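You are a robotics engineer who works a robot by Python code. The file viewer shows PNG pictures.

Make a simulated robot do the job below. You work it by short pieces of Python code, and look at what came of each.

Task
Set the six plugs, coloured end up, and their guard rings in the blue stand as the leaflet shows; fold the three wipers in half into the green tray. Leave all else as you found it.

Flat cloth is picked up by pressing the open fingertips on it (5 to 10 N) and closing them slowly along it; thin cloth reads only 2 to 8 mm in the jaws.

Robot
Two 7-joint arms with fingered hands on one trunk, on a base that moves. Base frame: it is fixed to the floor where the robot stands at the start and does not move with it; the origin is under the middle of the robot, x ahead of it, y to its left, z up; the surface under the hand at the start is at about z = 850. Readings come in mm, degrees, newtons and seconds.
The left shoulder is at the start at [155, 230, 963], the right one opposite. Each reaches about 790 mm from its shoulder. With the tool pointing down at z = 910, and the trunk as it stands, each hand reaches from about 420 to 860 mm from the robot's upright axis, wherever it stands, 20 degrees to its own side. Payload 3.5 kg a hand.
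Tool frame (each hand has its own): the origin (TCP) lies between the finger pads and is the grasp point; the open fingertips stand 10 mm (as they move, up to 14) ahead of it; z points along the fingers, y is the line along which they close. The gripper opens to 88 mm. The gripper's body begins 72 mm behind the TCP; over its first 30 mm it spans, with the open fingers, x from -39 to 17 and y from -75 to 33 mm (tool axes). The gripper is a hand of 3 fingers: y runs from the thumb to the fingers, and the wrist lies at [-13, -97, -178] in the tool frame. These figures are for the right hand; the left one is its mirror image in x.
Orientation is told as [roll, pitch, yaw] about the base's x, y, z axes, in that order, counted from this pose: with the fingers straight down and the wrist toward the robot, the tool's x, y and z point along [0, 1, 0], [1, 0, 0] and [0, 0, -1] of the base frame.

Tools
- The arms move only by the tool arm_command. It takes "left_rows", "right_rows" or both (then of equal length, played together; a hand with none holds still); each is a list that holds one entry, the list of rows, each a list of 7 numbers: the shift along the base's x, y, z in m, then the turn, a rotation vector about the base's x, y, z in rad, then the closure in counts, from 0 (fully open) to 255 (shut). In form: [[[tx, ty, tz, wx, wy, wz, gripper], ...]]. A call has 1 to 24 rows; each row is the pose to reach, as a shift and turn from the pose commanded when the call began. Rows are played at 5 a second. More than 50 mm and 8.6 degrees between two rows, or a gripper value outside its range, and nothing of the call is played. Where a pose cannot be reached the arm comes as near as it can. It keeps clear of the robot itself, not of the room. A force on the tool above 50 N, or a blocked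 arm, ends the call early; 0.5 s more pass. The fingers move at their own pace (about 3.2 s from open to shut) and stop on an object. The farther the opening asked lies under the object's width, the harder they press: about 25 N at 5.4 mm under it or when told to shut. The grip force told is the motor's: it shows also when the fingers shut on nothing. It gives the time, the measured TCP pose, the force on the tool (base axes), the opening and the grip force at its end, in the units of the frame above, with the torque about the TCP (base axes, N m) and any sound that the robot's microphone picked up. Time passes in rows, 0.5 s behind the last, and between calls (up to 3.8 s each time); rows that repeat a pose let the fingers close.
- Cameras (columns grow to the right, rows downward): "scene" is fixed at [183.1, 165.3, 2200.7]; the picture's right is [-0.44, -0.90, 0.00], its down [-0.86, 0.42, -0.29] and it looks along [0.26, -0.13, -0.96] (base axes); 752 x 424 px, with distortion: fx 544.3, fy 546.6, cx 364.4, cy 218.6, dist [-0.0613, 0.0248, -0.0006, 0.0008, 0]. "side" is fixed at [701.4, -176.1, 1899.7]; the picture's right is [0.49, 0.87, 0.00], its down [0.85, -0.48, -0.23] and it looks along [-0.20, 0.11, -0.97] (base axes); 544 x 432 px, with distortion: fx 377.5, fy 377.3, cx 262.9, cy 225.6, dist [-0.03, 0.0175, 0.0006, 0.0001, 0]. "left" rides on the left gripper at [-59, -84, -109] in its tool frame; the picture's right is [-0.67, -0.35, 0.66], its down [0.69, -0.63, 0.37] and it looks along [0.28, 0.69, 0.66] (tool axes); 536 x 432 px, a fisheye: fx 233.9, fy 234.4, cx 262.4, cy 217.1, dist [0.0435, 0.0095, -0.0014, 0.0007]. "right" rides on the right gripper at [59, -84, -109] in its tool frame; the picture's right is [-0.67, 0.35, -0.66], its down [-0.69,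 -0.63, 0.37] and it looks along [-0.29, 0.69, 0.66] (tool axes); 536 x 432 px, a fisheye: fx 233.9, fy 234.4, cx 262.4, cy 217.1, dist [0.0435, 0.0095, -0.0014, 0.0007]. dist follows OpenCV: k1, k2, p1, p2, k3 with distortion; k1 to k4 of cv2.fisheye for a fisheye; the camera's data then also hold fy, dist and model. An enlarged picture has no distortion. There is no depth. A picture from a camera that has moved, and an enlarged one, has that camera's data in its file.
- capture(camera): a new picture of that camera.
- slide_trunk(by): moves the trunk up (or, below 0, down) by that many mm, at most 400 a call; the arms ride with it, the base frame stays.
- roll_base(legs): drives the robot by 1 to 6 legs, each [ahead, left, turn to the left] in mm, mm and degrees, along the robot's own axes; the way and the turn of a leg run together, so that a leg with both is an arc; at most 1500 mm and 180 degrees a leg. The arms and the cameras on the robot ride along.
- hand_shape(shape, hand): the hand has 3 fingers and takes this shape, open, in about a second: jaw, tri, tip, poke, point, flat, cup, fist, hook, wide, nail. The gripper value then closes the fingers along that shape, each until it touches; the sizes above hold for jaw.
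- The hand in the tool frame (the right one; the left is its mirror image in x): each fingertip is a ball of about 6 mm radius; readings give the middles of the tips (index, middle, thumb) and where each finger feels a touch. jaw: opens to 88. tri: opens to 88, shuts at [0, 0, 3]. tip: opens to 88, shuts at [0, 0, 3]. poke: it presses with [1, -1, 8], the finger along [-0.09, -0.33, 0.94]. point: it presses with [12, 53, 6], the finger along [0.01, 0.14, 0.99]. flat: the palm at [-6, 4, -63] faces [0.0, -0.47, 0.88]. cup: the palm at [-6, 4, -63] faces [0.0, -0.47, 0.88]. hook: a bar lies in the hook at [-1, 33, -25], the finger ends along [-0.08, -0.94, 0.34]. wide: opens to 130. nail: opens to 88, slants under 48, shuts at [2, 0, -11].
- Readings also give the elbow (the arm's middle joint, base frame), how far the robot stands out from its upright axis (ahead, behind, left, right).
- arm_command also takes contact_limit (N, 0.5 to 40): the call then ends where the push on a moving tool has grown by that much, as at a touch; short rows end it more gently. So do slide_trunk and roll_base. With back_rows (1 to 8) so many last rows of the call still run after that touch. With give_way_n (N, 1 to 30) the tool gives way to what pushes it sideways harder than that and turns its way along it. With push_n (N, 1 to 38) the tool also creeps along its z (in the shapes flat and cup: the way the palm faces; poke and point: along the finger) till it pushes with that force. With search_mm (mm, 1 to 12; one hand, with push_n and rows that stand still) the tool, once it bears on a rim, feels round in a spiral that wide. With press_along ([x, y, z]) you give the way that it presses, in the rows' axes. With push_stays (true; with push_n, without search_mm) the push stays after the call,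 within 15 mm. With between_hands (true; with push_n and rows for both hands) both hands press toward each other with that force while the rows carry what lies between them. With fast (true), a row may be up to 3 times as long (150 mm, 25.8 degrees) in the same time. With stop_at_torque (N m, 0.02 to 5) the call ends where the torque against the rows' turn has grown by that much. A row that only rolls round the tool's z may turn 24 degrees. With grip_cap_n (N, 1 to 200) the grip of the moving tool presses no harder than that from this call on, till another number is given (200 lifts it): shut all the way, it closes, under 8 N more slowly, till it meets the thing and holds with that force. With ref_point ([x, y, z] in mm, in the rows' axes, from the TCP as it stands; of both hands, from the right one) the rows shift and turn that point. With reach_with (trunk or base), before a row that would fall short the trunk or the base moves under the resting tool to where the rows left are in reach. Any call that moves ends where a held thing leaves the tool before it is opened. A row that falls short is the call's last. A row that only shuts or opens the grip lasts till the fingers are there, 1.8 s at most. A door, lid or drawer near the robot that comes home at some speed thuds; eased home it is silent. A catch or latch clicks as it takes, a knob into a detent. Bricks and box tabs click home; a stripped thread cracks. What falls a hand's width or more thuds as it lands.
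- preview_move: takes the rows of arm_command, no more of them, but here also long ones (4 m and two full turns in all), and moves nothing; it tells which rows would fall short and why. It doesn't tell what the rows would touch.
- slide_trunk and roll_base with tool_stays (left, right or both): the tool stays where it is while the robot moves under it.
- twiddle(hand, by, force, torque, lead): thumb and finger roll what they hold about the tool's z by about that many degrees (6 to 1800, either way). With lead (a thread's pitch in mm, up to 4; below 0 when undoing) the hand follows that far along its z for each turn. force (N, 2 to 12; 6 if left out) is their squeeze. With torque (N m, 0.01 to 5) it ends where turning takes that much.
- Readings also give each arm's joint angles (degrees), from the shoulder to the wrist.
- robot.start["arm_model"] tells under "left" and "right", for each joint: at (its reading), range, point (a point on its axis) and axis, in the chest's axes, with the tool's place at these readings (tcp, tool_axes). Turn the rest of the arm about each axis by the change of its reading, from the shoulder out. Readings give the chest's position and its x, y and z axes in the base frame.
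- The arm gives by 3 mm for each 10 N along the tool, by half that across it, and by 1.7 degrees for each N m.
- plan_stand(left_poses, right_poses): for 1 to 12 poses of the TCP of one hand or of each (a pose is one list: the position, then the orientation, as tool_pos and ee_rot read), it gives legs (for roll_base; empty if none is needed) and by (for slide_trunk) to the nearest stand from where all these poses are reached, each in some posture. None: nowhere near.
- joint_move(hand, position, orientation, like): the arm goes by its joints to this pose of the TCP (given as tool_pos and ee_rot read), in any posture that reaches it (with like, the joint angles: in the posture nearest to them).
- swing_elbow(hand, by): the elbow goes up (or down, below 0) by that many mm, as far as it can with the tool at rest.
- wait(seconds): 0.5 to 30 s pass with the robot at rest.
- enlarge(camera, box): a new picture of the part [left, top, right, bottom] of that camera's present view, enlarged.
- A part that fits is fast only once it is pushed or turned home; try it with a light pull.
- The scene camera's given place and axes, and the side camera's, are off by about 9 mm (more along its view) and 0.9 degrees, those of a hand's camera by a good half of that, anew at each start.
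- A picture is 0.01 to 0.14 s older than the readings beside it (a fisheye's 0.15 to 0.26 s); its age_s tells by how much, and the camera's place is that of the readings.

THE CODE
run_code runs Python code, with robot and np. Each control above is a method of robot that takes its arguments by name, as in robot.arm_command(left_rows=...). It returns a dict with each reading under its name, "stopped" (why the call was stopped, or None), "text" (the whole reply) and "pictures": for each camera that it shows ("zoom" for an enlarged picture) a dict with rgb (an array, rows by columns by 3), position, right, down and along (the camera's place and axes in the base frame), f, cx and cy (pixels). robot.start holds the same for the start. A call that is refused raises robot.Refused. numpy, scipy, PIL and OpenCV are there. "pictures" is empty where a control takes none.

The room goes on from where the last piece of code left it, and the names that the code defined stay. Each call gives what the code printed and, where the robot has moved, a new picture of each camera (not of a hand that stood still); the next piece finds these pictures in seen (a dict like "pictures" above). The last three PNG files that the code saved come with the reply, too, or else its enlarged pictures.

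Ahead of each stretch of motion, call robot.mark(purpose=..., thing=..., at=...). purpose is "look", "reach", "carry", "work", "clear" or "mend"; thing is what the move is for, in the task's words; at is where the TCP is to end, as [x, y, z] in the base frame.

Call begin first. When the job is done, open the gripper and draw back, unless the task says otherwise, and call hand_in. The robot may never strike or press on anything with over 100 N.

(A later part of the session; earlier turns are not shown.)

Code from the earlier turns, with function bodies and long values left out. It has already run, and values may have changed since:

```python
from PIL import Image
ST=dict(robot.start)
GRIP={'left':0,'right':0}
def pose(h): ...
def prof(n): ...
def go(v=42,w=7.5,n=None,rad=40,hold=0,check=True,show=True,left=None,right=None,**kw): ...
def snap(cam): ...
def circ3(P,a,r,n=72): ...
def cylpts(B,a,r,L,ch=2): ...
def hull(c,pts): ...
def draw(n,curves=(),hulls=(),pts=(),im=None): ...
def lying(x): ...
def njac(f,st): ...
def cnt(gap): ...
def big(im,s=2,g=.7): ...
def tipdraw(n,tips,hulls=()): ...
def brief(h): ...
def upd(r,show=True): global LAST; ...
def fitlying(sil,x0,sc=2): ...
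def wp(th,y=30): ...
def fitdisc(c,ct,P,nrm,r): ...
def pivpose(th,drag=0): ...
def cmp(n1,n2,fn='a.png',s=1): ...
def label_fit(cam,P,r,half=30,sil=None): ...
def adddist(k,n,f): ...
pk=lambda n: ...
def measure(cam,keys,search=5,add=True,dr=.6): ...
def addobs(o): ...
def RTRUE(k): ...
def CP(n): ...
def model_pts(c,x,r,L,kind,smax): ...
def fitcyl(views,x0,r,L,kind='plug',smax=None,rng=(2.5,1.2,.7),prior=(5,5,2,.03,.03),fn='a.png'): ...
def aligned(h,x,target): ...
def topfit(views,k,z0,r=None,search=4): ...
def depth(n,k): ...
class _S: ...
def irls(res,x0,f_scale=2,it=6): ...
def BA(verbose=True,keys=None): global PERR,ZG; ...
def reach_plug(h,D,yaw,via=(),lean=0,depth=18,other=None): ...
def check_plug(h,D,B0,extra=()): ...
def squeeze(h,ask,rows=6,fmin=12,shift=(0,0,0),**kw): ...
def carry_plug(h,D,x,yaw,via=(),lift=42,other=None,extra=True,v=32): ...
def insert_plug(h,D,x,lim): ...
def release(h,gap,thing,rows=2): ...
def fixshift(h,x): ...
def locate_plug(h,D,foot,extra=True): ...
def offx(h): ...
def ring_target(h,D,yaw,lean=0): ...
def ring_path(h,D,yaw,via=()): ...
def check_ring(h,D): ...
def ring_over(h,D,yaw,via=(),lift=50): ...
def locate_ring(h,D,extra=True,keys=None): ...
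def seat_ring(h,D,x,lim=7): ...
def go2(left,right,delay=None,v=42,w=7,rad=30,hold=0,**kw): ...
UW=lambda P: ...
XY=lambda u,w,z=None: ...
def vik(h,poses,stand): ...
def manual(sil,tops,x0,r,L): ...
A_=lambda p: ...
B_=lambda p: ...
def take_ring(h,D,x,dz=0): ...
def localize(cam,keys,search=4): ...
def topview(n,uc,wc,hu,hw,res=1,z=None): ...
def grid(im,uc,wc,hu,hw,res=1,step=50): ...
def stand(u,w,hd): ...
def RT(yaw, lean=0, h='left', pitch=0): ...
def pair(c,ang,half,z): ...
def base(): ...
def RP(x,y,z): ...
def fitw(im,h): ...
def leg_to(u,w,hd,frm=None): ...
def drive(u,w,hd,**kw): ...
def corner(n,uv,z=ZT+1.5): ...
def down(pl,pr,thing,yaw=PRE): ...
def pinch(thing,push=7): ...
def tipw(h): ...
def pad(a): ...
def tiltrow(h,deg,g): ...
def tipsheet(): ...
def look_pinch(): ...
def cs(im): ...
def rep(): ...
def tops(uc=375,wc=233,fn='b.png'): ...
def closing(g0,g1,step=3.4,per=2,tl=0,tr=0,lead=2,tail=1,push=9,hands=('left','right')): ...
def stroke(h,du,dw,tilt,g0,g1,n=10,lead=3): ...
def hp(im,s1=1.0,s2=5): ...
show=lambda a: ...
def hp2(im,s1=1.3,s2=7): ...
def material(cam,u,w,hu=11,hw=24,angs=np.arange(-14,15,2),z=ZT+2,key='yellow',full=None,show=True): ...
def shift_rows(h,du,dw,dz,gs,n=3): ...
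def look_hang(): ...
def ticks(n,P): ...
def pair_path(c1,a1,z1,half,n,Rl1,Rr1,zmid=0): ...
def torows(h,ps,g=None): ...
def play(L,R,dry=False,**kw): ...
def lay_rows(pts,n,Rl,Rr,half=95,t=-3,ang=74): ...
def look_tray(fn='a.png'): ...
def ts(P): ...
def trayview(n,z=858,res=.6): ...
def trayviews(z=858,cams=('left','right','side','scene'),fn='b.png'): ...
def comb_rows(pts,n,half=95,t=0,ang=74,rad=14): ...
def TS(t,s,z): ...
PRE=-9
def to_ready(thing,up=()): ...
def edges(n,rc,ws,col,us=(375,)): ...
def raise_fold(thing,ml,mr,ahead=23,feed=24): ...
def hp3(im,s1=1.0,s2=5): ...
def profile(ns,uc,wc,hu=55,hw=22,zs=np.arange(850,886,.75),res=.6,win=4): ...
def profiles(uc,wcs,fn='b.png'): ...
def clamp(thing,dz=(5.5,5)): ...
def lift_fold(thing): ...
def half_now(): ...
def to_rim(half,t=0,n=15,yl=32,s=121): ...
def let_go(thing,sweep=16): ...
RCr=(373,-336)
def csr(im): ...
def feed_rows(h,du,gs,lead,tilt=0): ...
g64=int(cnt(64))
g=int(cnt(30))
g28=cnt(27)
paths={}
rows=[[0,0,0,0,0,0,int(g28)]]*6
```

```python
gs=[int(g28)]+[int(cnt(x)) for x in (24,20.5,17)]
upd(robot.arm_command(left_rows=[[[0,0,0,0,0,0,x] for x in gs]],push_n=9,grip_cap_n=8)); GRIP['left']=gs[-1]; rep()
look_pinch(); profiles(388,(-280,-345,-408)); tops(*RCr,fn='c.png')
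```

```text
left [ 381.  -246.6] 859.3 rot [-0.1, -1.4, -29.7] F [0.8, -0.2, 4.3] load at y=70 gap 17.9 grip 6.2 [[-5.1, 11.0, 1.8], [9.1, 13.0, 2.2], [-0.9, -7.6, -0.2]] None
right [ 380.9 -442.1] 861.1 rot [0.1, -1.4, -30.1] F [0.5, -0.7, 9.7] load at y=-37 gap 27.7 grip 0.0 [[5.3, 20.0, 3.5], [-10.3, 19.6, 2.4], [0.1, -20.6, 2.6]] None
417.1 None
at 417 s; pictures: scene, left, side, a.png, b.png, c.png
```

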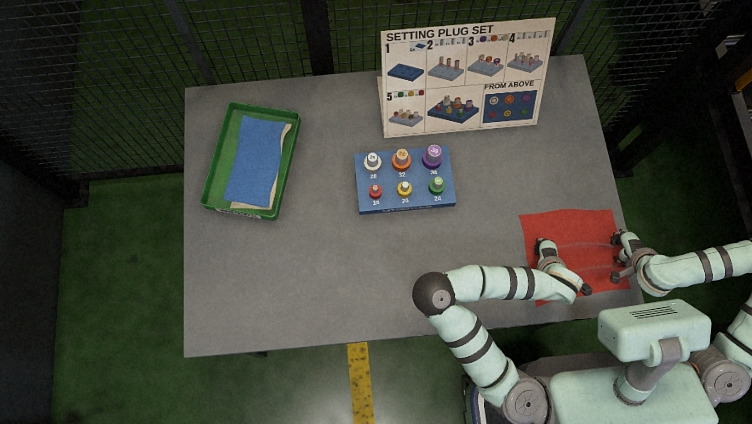

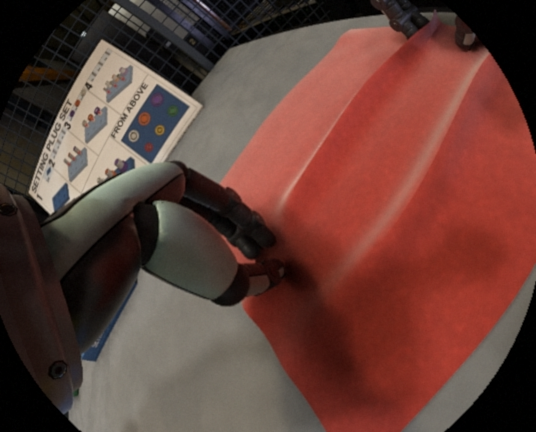

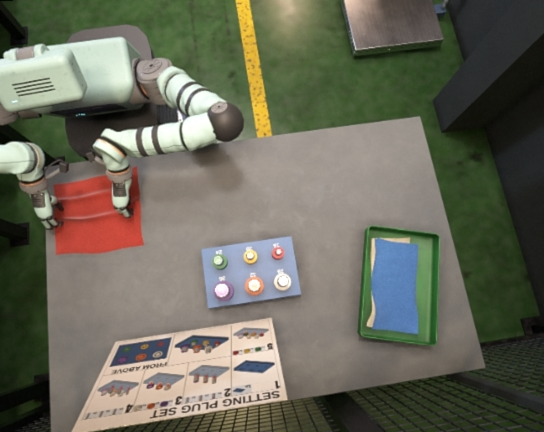

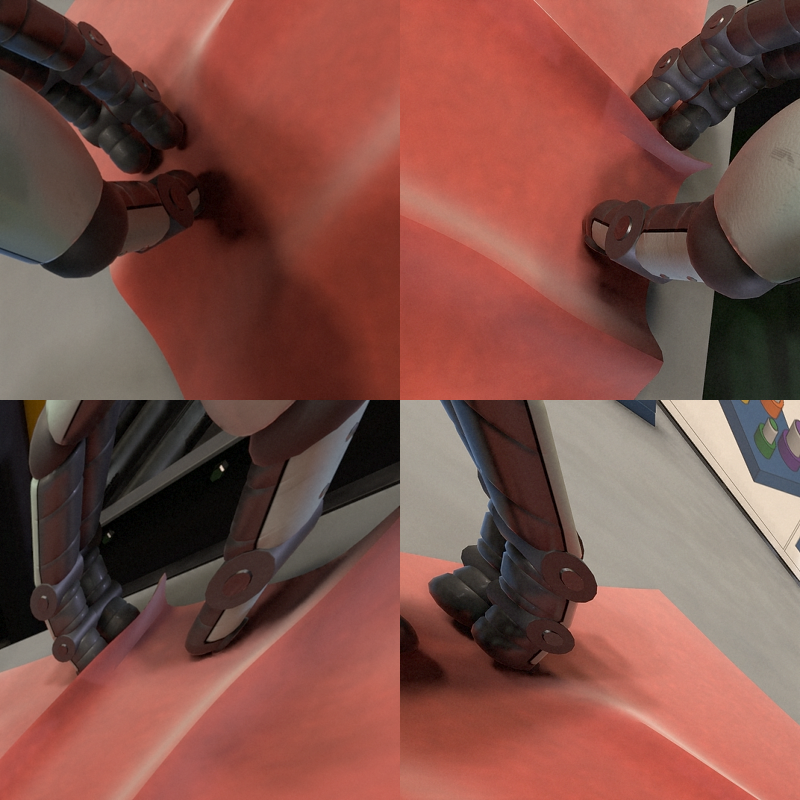

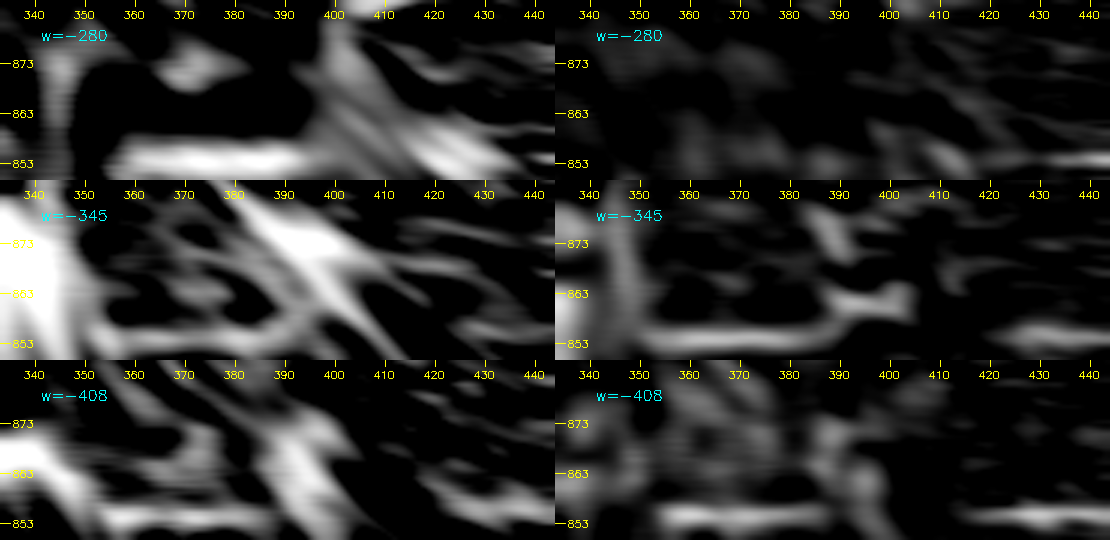

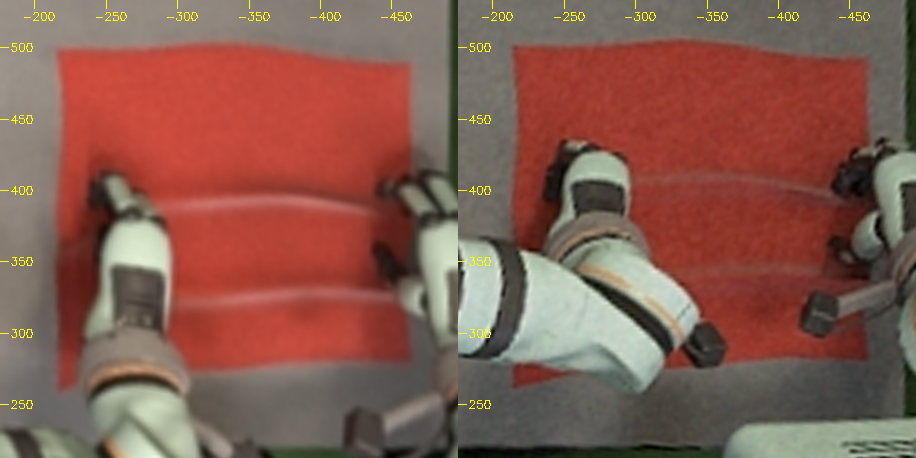

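```python
robot.mark(purpose='mend',thing='red wiper (smooth the middle)',at=list(XY(372,-442,861)))
g66=int(cnt(66))
upd(robot.arm_command(right_rows=[stroke('right',-10,0,-3,int(cnt(28)),g66,n=8,lead=1)],push_n=7)); GRIP['right']=g66; rep()
look_pinch(); profiles(378,(-280,-345,-408)); tops(*RCr,fn='c.png')
print(edges(snap('side'),RCr,[-225,-245,-336,-420,-445],'red'))
```

```text
left [ 381.4 -246.7] 860.3 rot [-0.1, -1.6, -29.7] F [2.3, 0.4, 5.9] load at y=54 gap 13.4 grip 0.4 [[-5.1, 12.9, 3.5], [8.9, 12.2, 2.8], [0.0, -8.7, 2.4]] None
right [ 371.4 -443.1] 860.6 rot [-0.1, -4.6, -30.0] F [1.7, -1.7, 2.3] load at y=-205 gap 70.6 grip 0.1 [[4.5, 39.2, 2.6], [-9.0, 39.1, 3.1], [-0.8, -55.7, -1.7]] None
419.4 None
[(-225.0, 503.0, 262.0), (-245.0, 502.0, 359.0), (-336.0, 501.0, 273.5), (-420.0, 486.0, 270.0), (-445.0, 482.5, 265.0), ('sides', -215.0, -464.5)]
at 420 s; pictures: scene, right, left, side, a.png, b.png, c.png
```

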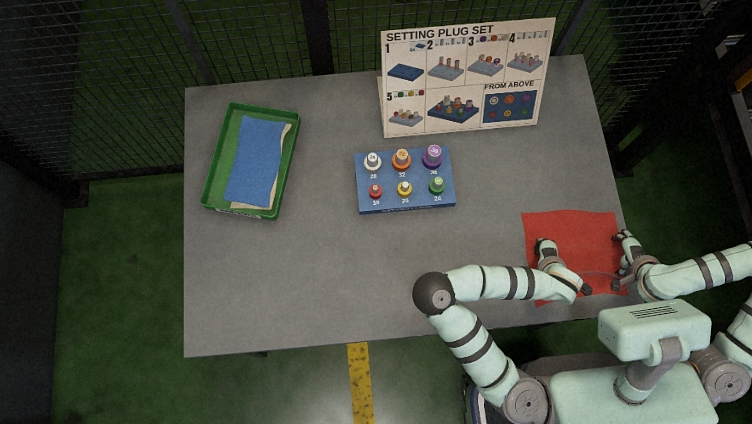

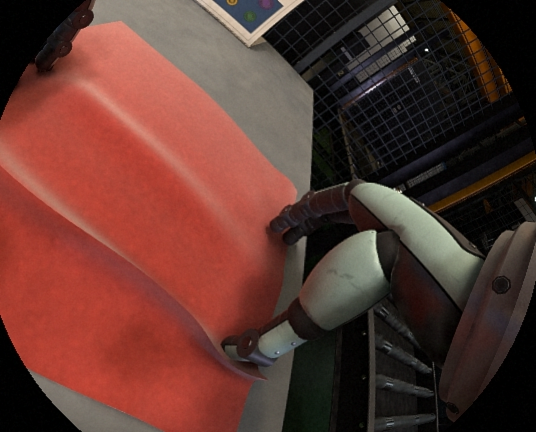

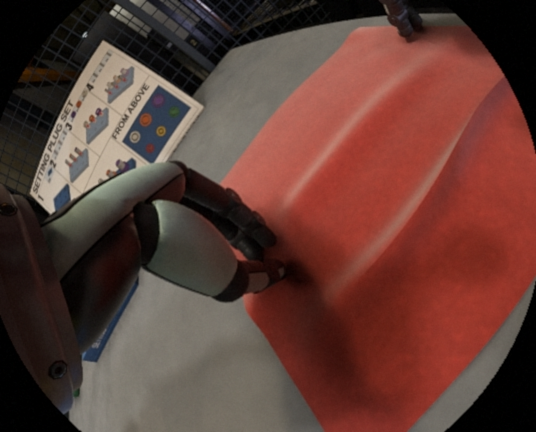

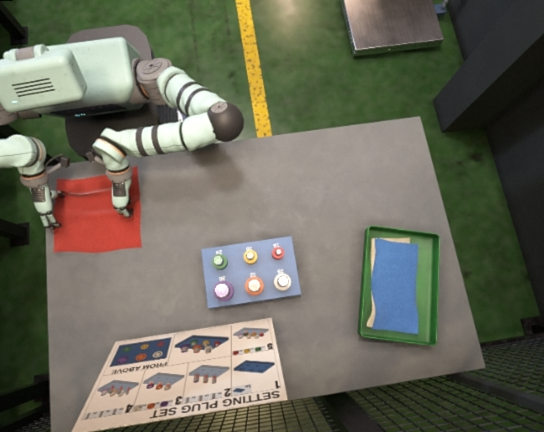

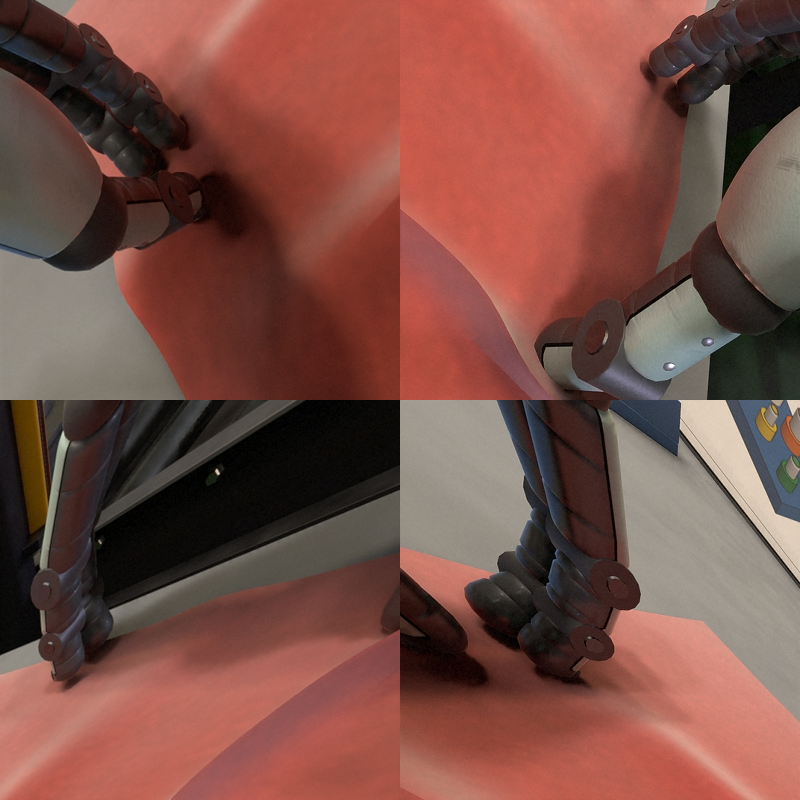

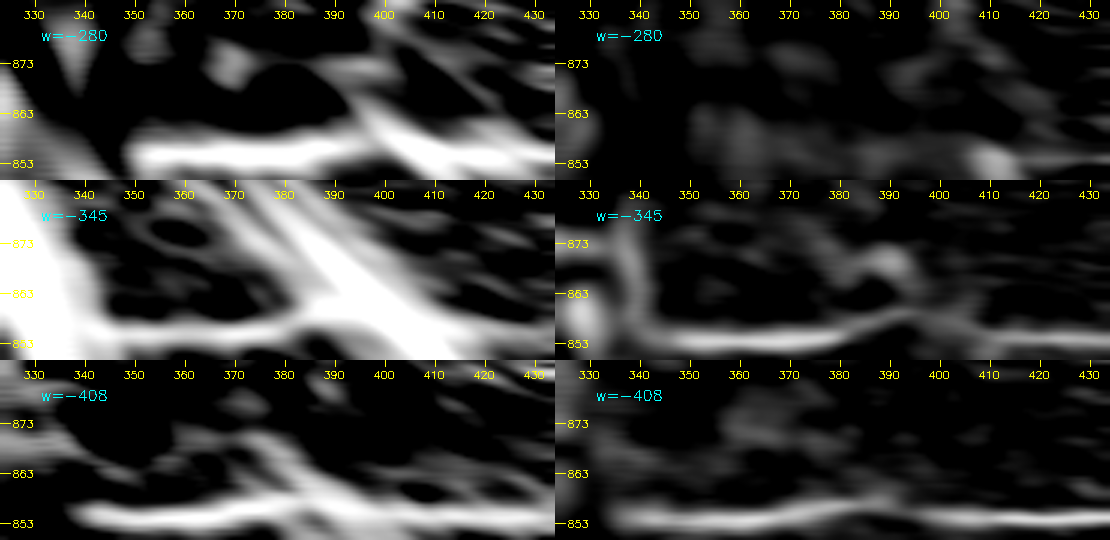

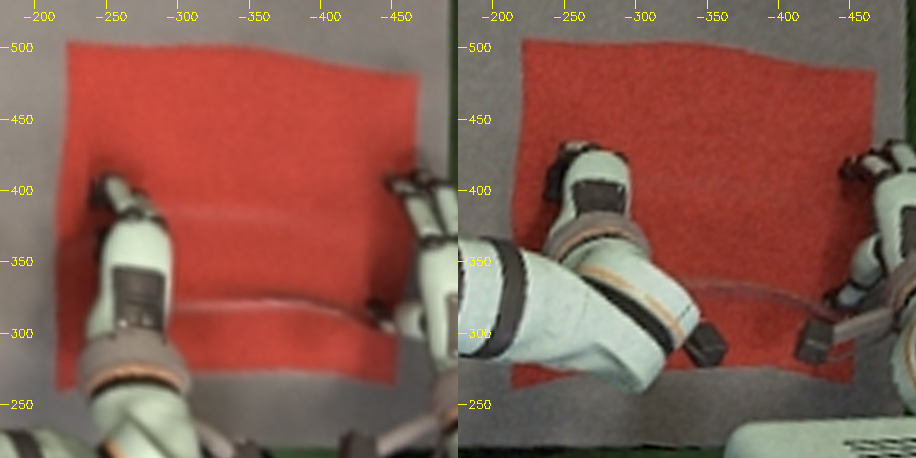

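```python
rep()
```

```text
left [ 381.4 -246.7] 860.3 rot [-0.1, -1.6, -29.7] F [2.3, 0.4, 5.9] load at y=54 gap 13.4 grip 0.4 [[-5.1, 12.9, 3.5], [8.9, 12.2, 2.8], [0.0, -8.7, 2.4]] None
right [ 371.4 -443.1] 860.6 rot [-0.1, -4.6, -30.0] F [1.7, -1.7, 2.3] load at y=-205 gap 70.6 grip 0.1 [[4.5, 39.2, 2.6], [-9.0, 39.1, 3.1], [-0.8, -55.7, -1.7]] None
419.4 None
at 420 s; pictures: none, as the robot has not moved
```

```python
look_pinch(); tops(*RCr,'b.png'); profiles(365,(-247,-340,-440),'c.png')
```

```text
at 420 s; pictures: a.png, b.png, c.png
```

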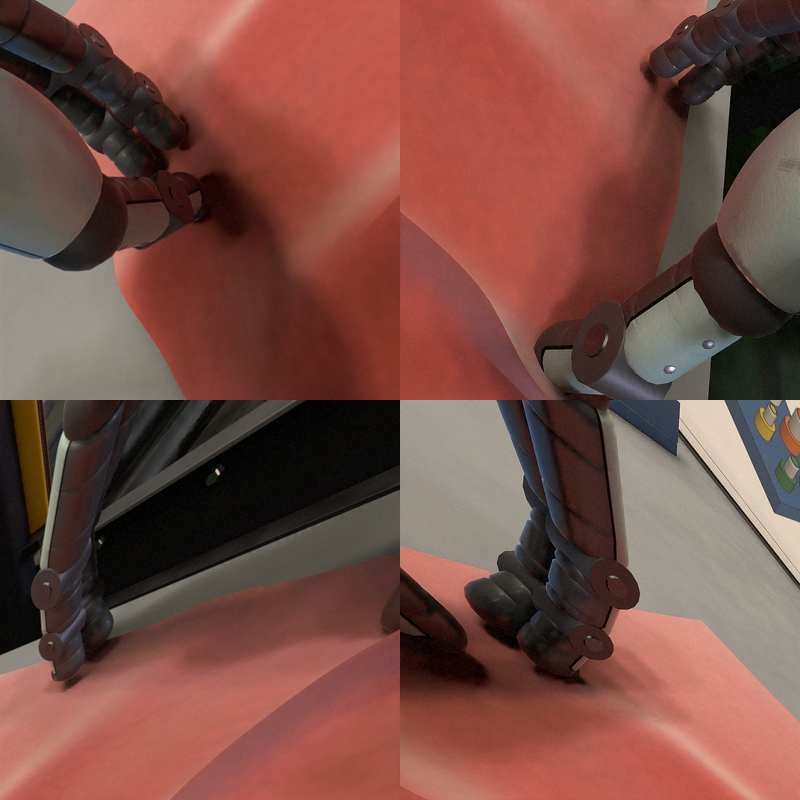

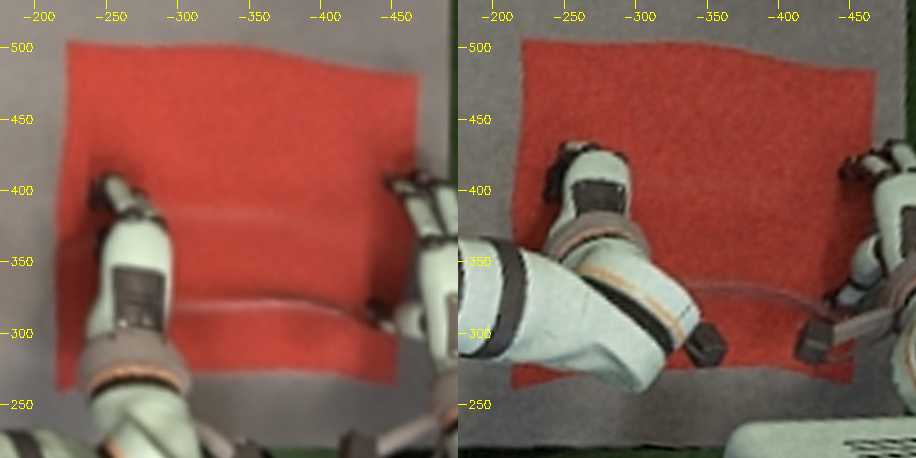

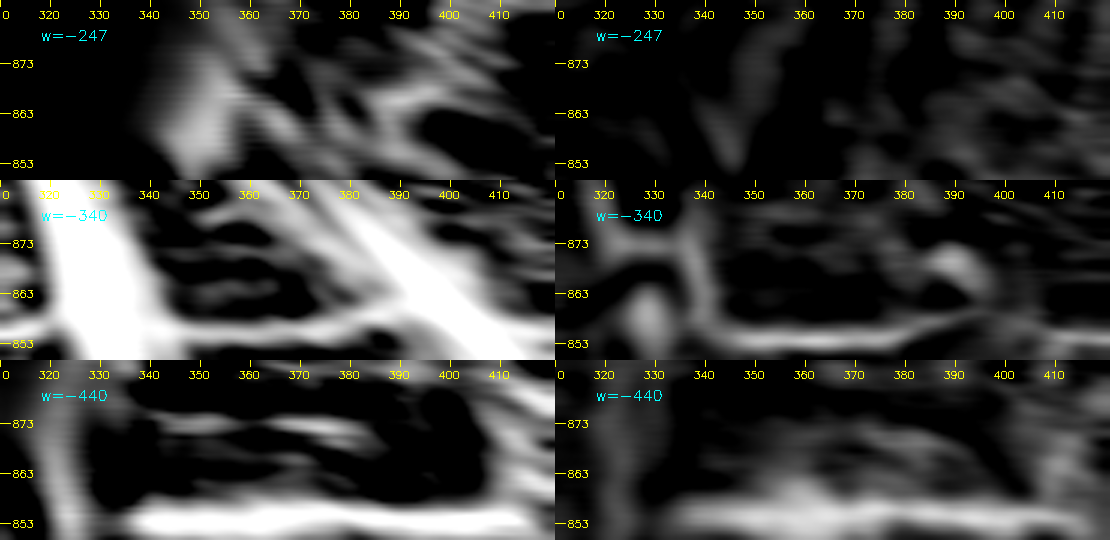

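```python
g=cnt(30)
Pl,Rl=pose('left'); Pr,Rr=pose('right')
ml,mr=np.array([377.,-247]),np.array([358.,-440]); d=ml-mr; ang=np.degrees(np.arctan2(-d[0],d[1])); print(ang, ST['robot x, y, heading'])
yaw=-29.8+21
robot.mark(purpose='reach',thing='red wiper',at=list(Pl+[0,0,18]))
go(left=[(Pl+[0,0,8],Rl,GRIP['left']),(Pl+[0,0,18],RT(yaw,0,'left',6.7),g)],right=[(Pr+[0,0,8],Rr,GRIP['right']),(Pr+[0,0,18],RT(yaw,0,'right',6.7),g)],n=6,rad=4,hold=2); rep()
drive(-135,-328,0,tool_stays='both'); rep()
look_pinch(); tops(*RCr,'b.png'); profiles(360,(-247,-340,-440),'c.png')
s=snap('side'); c=snap('scene')
for n in (s,c): print(edges(n,RCr,(-235,-247,-300,-340,-400,-440),'red'))
```

```text
-5.622400627089724 [-208.0, -270.6, -21.1]
left [ 380.8 -246.4] 876.1 rot [0.1, -6.5, -29.8] F [1.6, 0.9, -0.3] load at y=-25 gap 31.1 grip 0.0 [[-4.6, 22.1, 3.0], [9.7, 21.7, 3.7], [0.0, -22.8, 2.2]] None
right [ 370.9 -442.4] 878.9 rot [0.1, -6.8, -29.7] F [-0.2, -2.5, -2.1] load at y=127 gap 28.6 grip 0.1 [[5.1, 18.9, 3.5], [-9.2, 20.7, 3.8], [-0.2, -19.5, 2.3]] None
421.9 None
leg [-37.9  -0.9   0.1] -> stand [-135.   -328.62] -0.1 stopped None t 423.2
left [ 378.72 -246.24] 876.3 gap 31.3 F [-0.7, 0.7, -0.7]
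right [ 369.14 -442.3 ] 878.9 gap 31.3 F [-0.1, -0.5, 0.5]
left [ 378.7 -246.2] 876.3 rot [0.1, -6.3, -30.2] F [-0.7, 0.7, -0.7] load at y=-17 gap 31.3 grip 0.1 [[-4.6, 22.1, 3.0], [9.7, 21.7, 3.7], [0.0, -22.8, 2.2]] None
right [ 369.1 -442.3] 878.9 rot [0.1, -6.8, -29.6] F [-0.1, -0.5, 0.5] load at y=-34 gap 31.3 grip 0.1 [[4.4, 20.6, 3.8], [-9.2, 20.7, 3.8], [0.1, -22.0, 1.9]] None
423.2 None
[(-235.0, 503.0, 270.5), (-247.0, 502.0, 313.0), (-300.0, 501.0, 273.5), (-340.0, 501.0, 273.5), (-400.0, 490.0, 273.5), (-440.0, 483.0, 265.5), ('sides', -215.0, -465.5)]
[(-235.0, 504.5, 329.5), (-247.0, 504.0, 371.5), (-300.0, 502.5, 415.0), (-340.0, 503.0, 305.0), (-400.0, 491.5, 276.0), (-440.0, 485.0, 266.5), ('sides', -214.5, -466.5)]
at 423 s; pictures: scene, right, left, side, a.png, b.png, c.png
```

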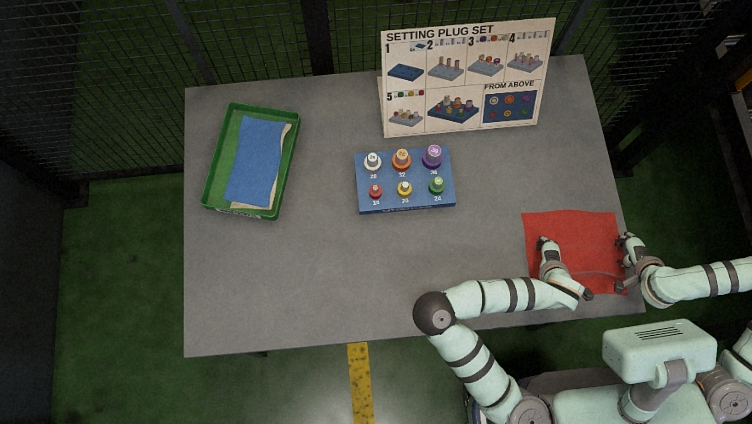

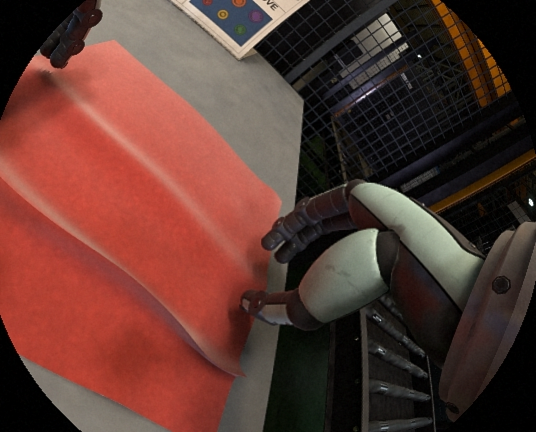

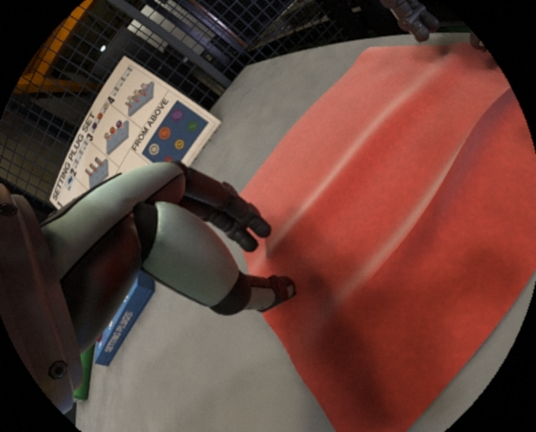

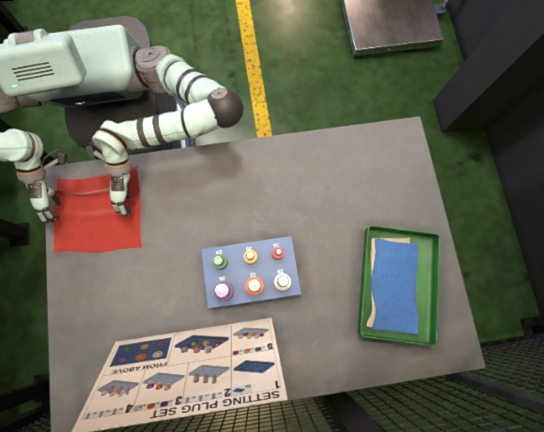

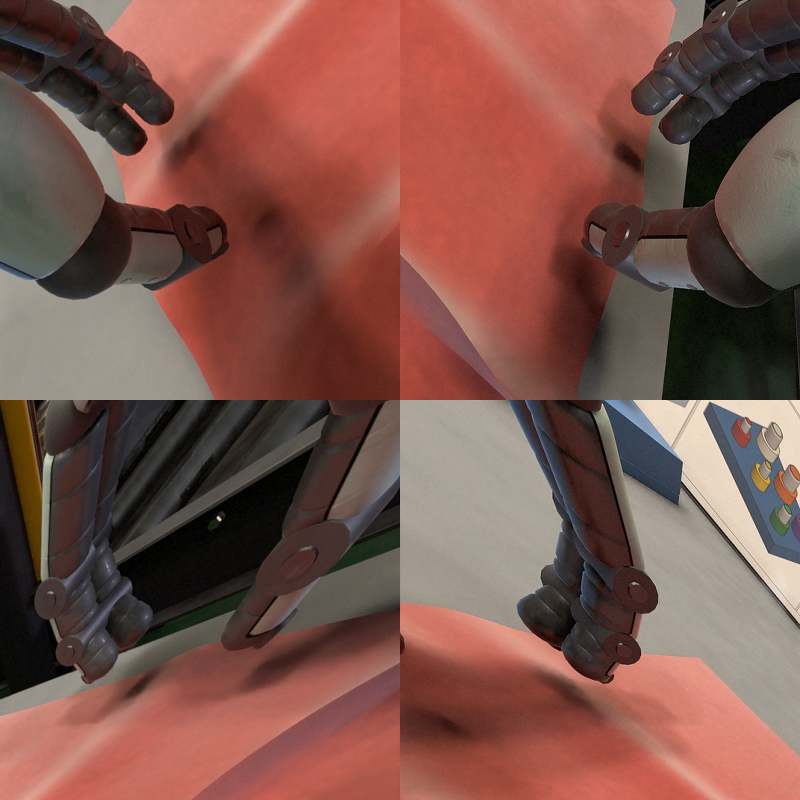

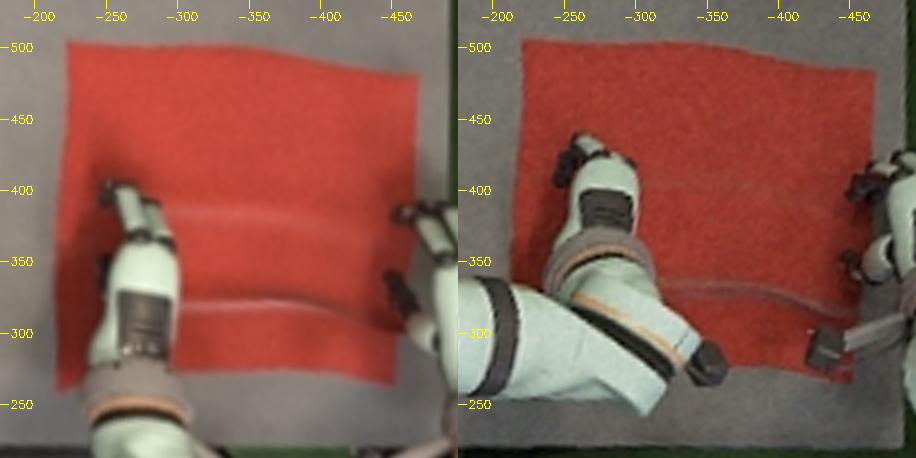

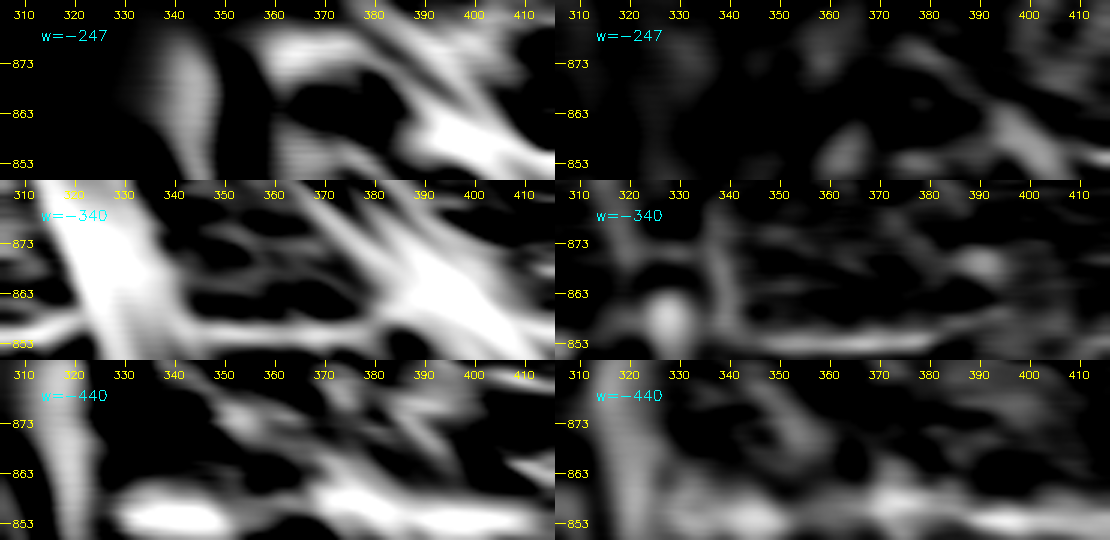

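```python
l=snap('left'); r=snap('right')
ims=[grid(topview(n,373,-336,160,160,.6),373,-336,160,160,.6) for n in (l,r)]
Image.fromarray(np.hstack(ims)).save('a.png')
```

```text
at 423 s; pictures: a.png
```

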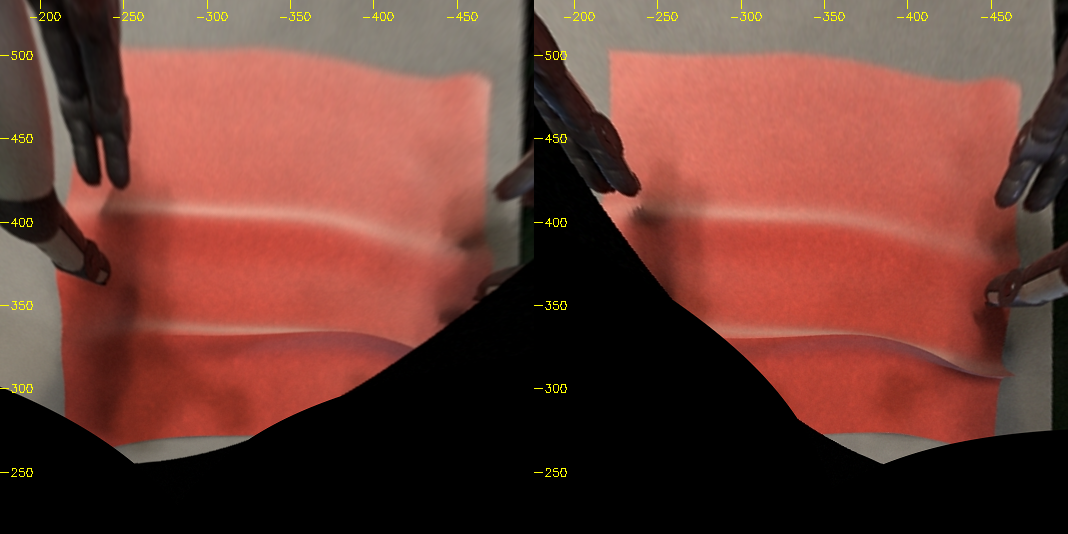

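```python
f=np.array([np.cos(np.radians(ang)),np.sin(np.radians(ang))]); paths={}; feed=21
for h,m in (('left',np.array([377.,-248])),('right',np.array([358.5,-441]))):
    R=RT(yaw,0,h,6.7); P=XY(*(m-35.5*f),861.5)-R@np.array([0,-22.4,2.1]); P0=pose(h)[0]
    paths[h]=[(np.array([*(P[:2]*.9+P0[:2]*.1),874]),R),(P,R)]
robot.mark(purpose='reach',thing='red wiper',at=list(paths['left'][1][0]))
go(**paths,n=5,rad=8); rep()
for h in paths: print(h,'thumb',UW(tipw(h)[2]).round(1),tipw(h)[2][2].round(1))
robot.mark(purpose='work',thing='red wiper (raise the fold)',at=list(paths['left'][1][0]+XY(*(feed*f),-4)))
rows={h+'_rows':[stroke(h,*(feed*f),0,GRIP[h],GRIP[h],n=6,lead=7)] for h in paths}
upd(robot.arm_command(**rows,push_n=7)); rep()
for h in paths: print(h,[(UW(t).round(1),t[2].round(1)) for t in tipw(h)])
look_pinch(); tops(*RCr,'b.png'); profiles(370,(-270,-340,-415),'c.png')
```

```text
left [ 364.8 -247.5] 865.7 rot [0.1, -6.7, -29.8] F [-0.9, 2.2, 1.2] load at y=104 gap 31.3 grip 0.1 [[-4.6, 22.1, 3.0], [9.7, 21.7, 3.7], [0.0, -22.8, 2.2]] None
right [ 346.1 -440.6] 865.6 rot [0.1, -6.8, -29.6] F [0.9, -1.6, 2.2] load at y=-176 gap 31.3 grip 0.1 [[4.4, 20.6, 3.8], [-9.2, 20.7, 3.8], [0.1, -22.0, 1.9]] None
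424.6 None
left thumb [ 342.7 -244.1] 860.9
right thumb [ 324.8 -437.3] 861.1
left [ 385.3 -249.7] 863.2 rot [0.1, -6.5, -29.8] F [-0.9, 2.1, 2.2] load at y=17 gap 30.3 grip 0.1 [[-4.6, 22.1, 3.0], [9.7, 21.7, 3.7], [0.3, -19.8, 2.9]] None
right [ 366.4 -442.7] 862.9 rot [0.1, -6.6, -29.7] F [-2.4, -0.3, 2.0] load at y=34 gap 27.2 grip 0.2 [[4.4, 20.6, 3.8], [-9.2, 20.7, 3.8], [-0.3, -16.1, 1.6]] None
427.7 None
left [(array([ 406.6, -257.7]), np.float64(862.7)), (array([ 408.5, -243.5]), np.float64(862.0)), (array([ 366.2, -246.5]), np.float64(858.1))]
right [(array([ 387.7, -441.5]), np.float64(861.5)), (array([ 385.8, -455. ]), np.float64(861.5)), (array([ 350.7, -440.6]), np.float64(859.5))]
at 428 s; pictures: scene, right, left, side, a.png, b.png, c.png
```

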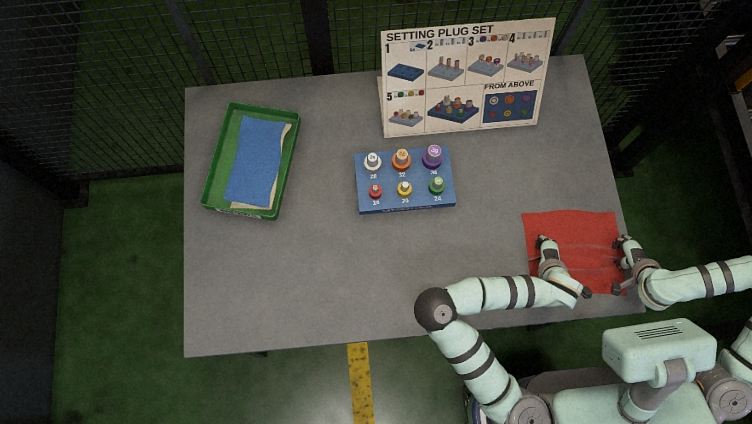

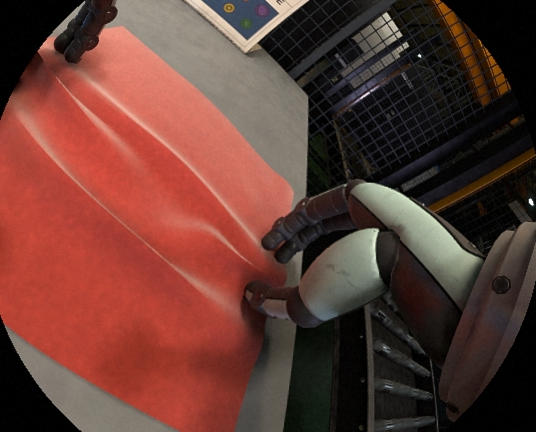

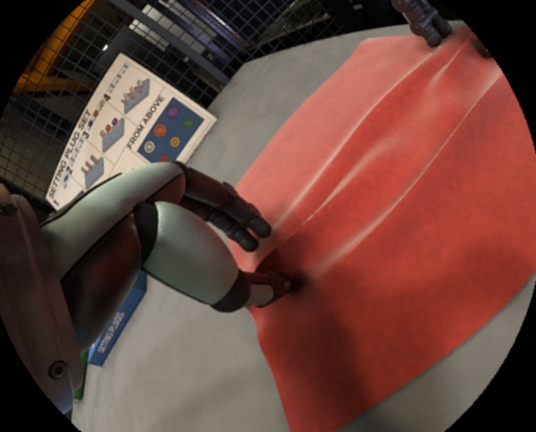

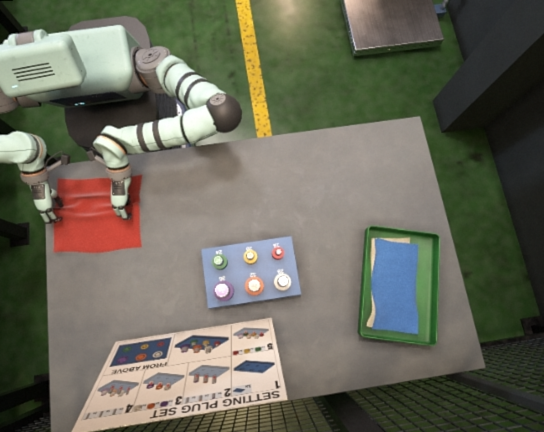

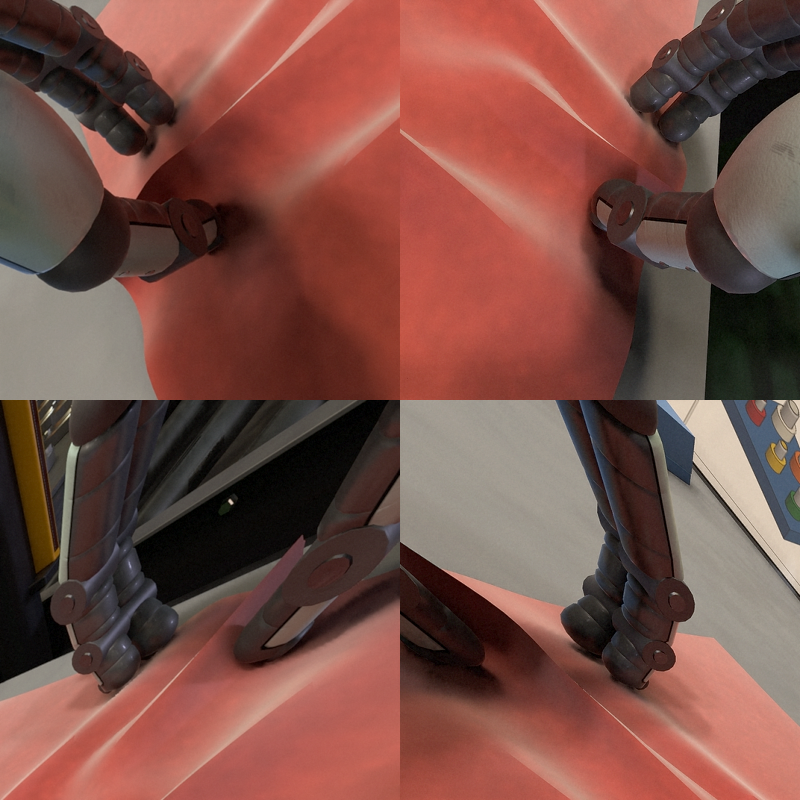

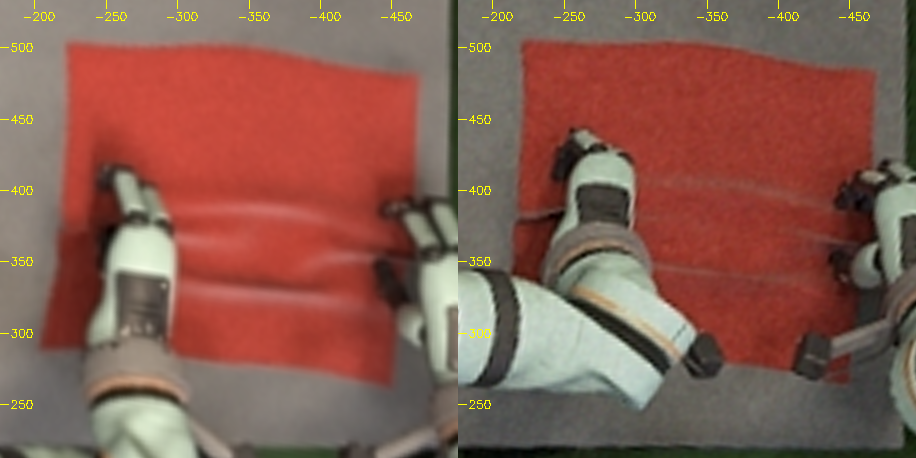

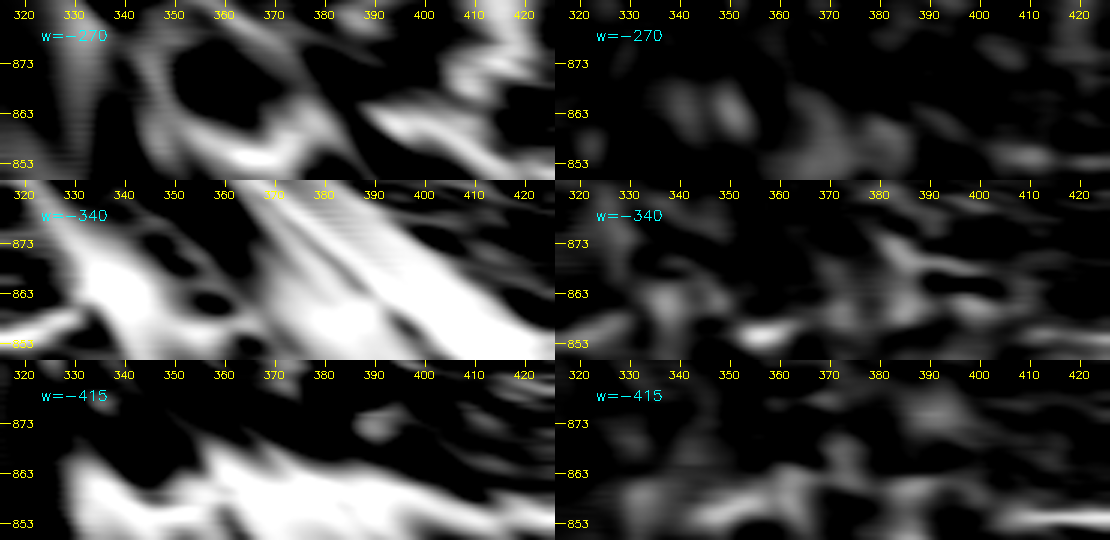

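```python
robot.mark(purpose='mend',thing='red wiper (draw the ridge flat)',at=list(pose('left')[0]-XY(*(24*f),0)))
rows={h+'_rows':[stroke(h,*(-d_*f),0,GRIP[h],GRIP[h],n=6,lead=3)] for h,d_ in (('left',24),('right',25))}
print(robot.preview_move(**rows)['text'][:200])
upd(robot.arm_command(**rows,push_n=7)); rep()
for h in paths: print(h,[(UW(t).round(1),t[2].round(1)) for t in tipw(h)])
def handtops(fn='c.png'):
    l=snap('left'); r=snap('right')
    Image.fromarray(np.hstack([grid(topview(n,373,-336,160,160,.6),373,-336,160,160,.6) for n in (l,r)])).save(fn)
look_pinch(); tops(*RCr,'b.png'); handtops()
s=snap('side'); c=snap('scene')
for n in (s,c): print(edges(n,RCr,(-235,-247,-300,-340,-400,-440),'red'))
```

```text
every row is in reach
left fingertips at the last pose, as now bent (base frame): [[266.0, -376.0, 861.0], [273.0, -364.0, 861.0], [234.0, -352.0, 858.0]]
right fingertips at the last pose, as now ben
left [ 364.7 -248. ] 862.3 rot [0.1, -6.9, -29.7] F [9.0, -2.9, 13.5] load at y=-29 gap 31.6 grip 0.1 [[-4.6, 22.1, 3.0], [9.7, 21.7, 3.7], [-1.0, -19.7, 1.5]] None
right [ 344.9 -440.5] 862.2 rot [0.3, -6.7, -29.6] F [8.7, -3.7, 10.3] load at y=-45 gap 31.5 grip 0.1 [[4.4, 20.6, 3.8], [-9.2, 20.7, 3.8], [0.3, -19.3, 1.9]] None
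430.6 None
left [(array([ 386.1, -255.9]), np.float64(862.0)), (array([ 387.9, -241.7]), np.float64(861.3)), (array([ 345.4, -246. ]), np.float64(858.4))]
right [(array([ 366.2, -439.2]), np.float64(860.9)), (array([ 364.3, -452.7]), np.float64(860.8)), (array([ 326.2, -437.3]), np.float64(858.1))]
[(-235.0, 502.5, 286.0), (-247.0, 502.0, 336.5), (-300.0, 501.0, 282.5), (-340.0, 501.0, 278.5), (-400.0, 490.5, 273.0), (-440.0, 483.5, 264.5), ('sides', -222.0, -468.0)]
[(-235.0, 504.5, 333.5), (-247.0, 503.5, 357.5), (-300.0, 503.0, 345.5), (-340.0, 503.5, 280.5), (-400.0, 491.5, 275.0), (-440.0, 485.0, 274.5), ('sides', -224.0, -443.5)]
at 431 s; pictures: scene, right, left, side, a.png, b.png, c.png
```

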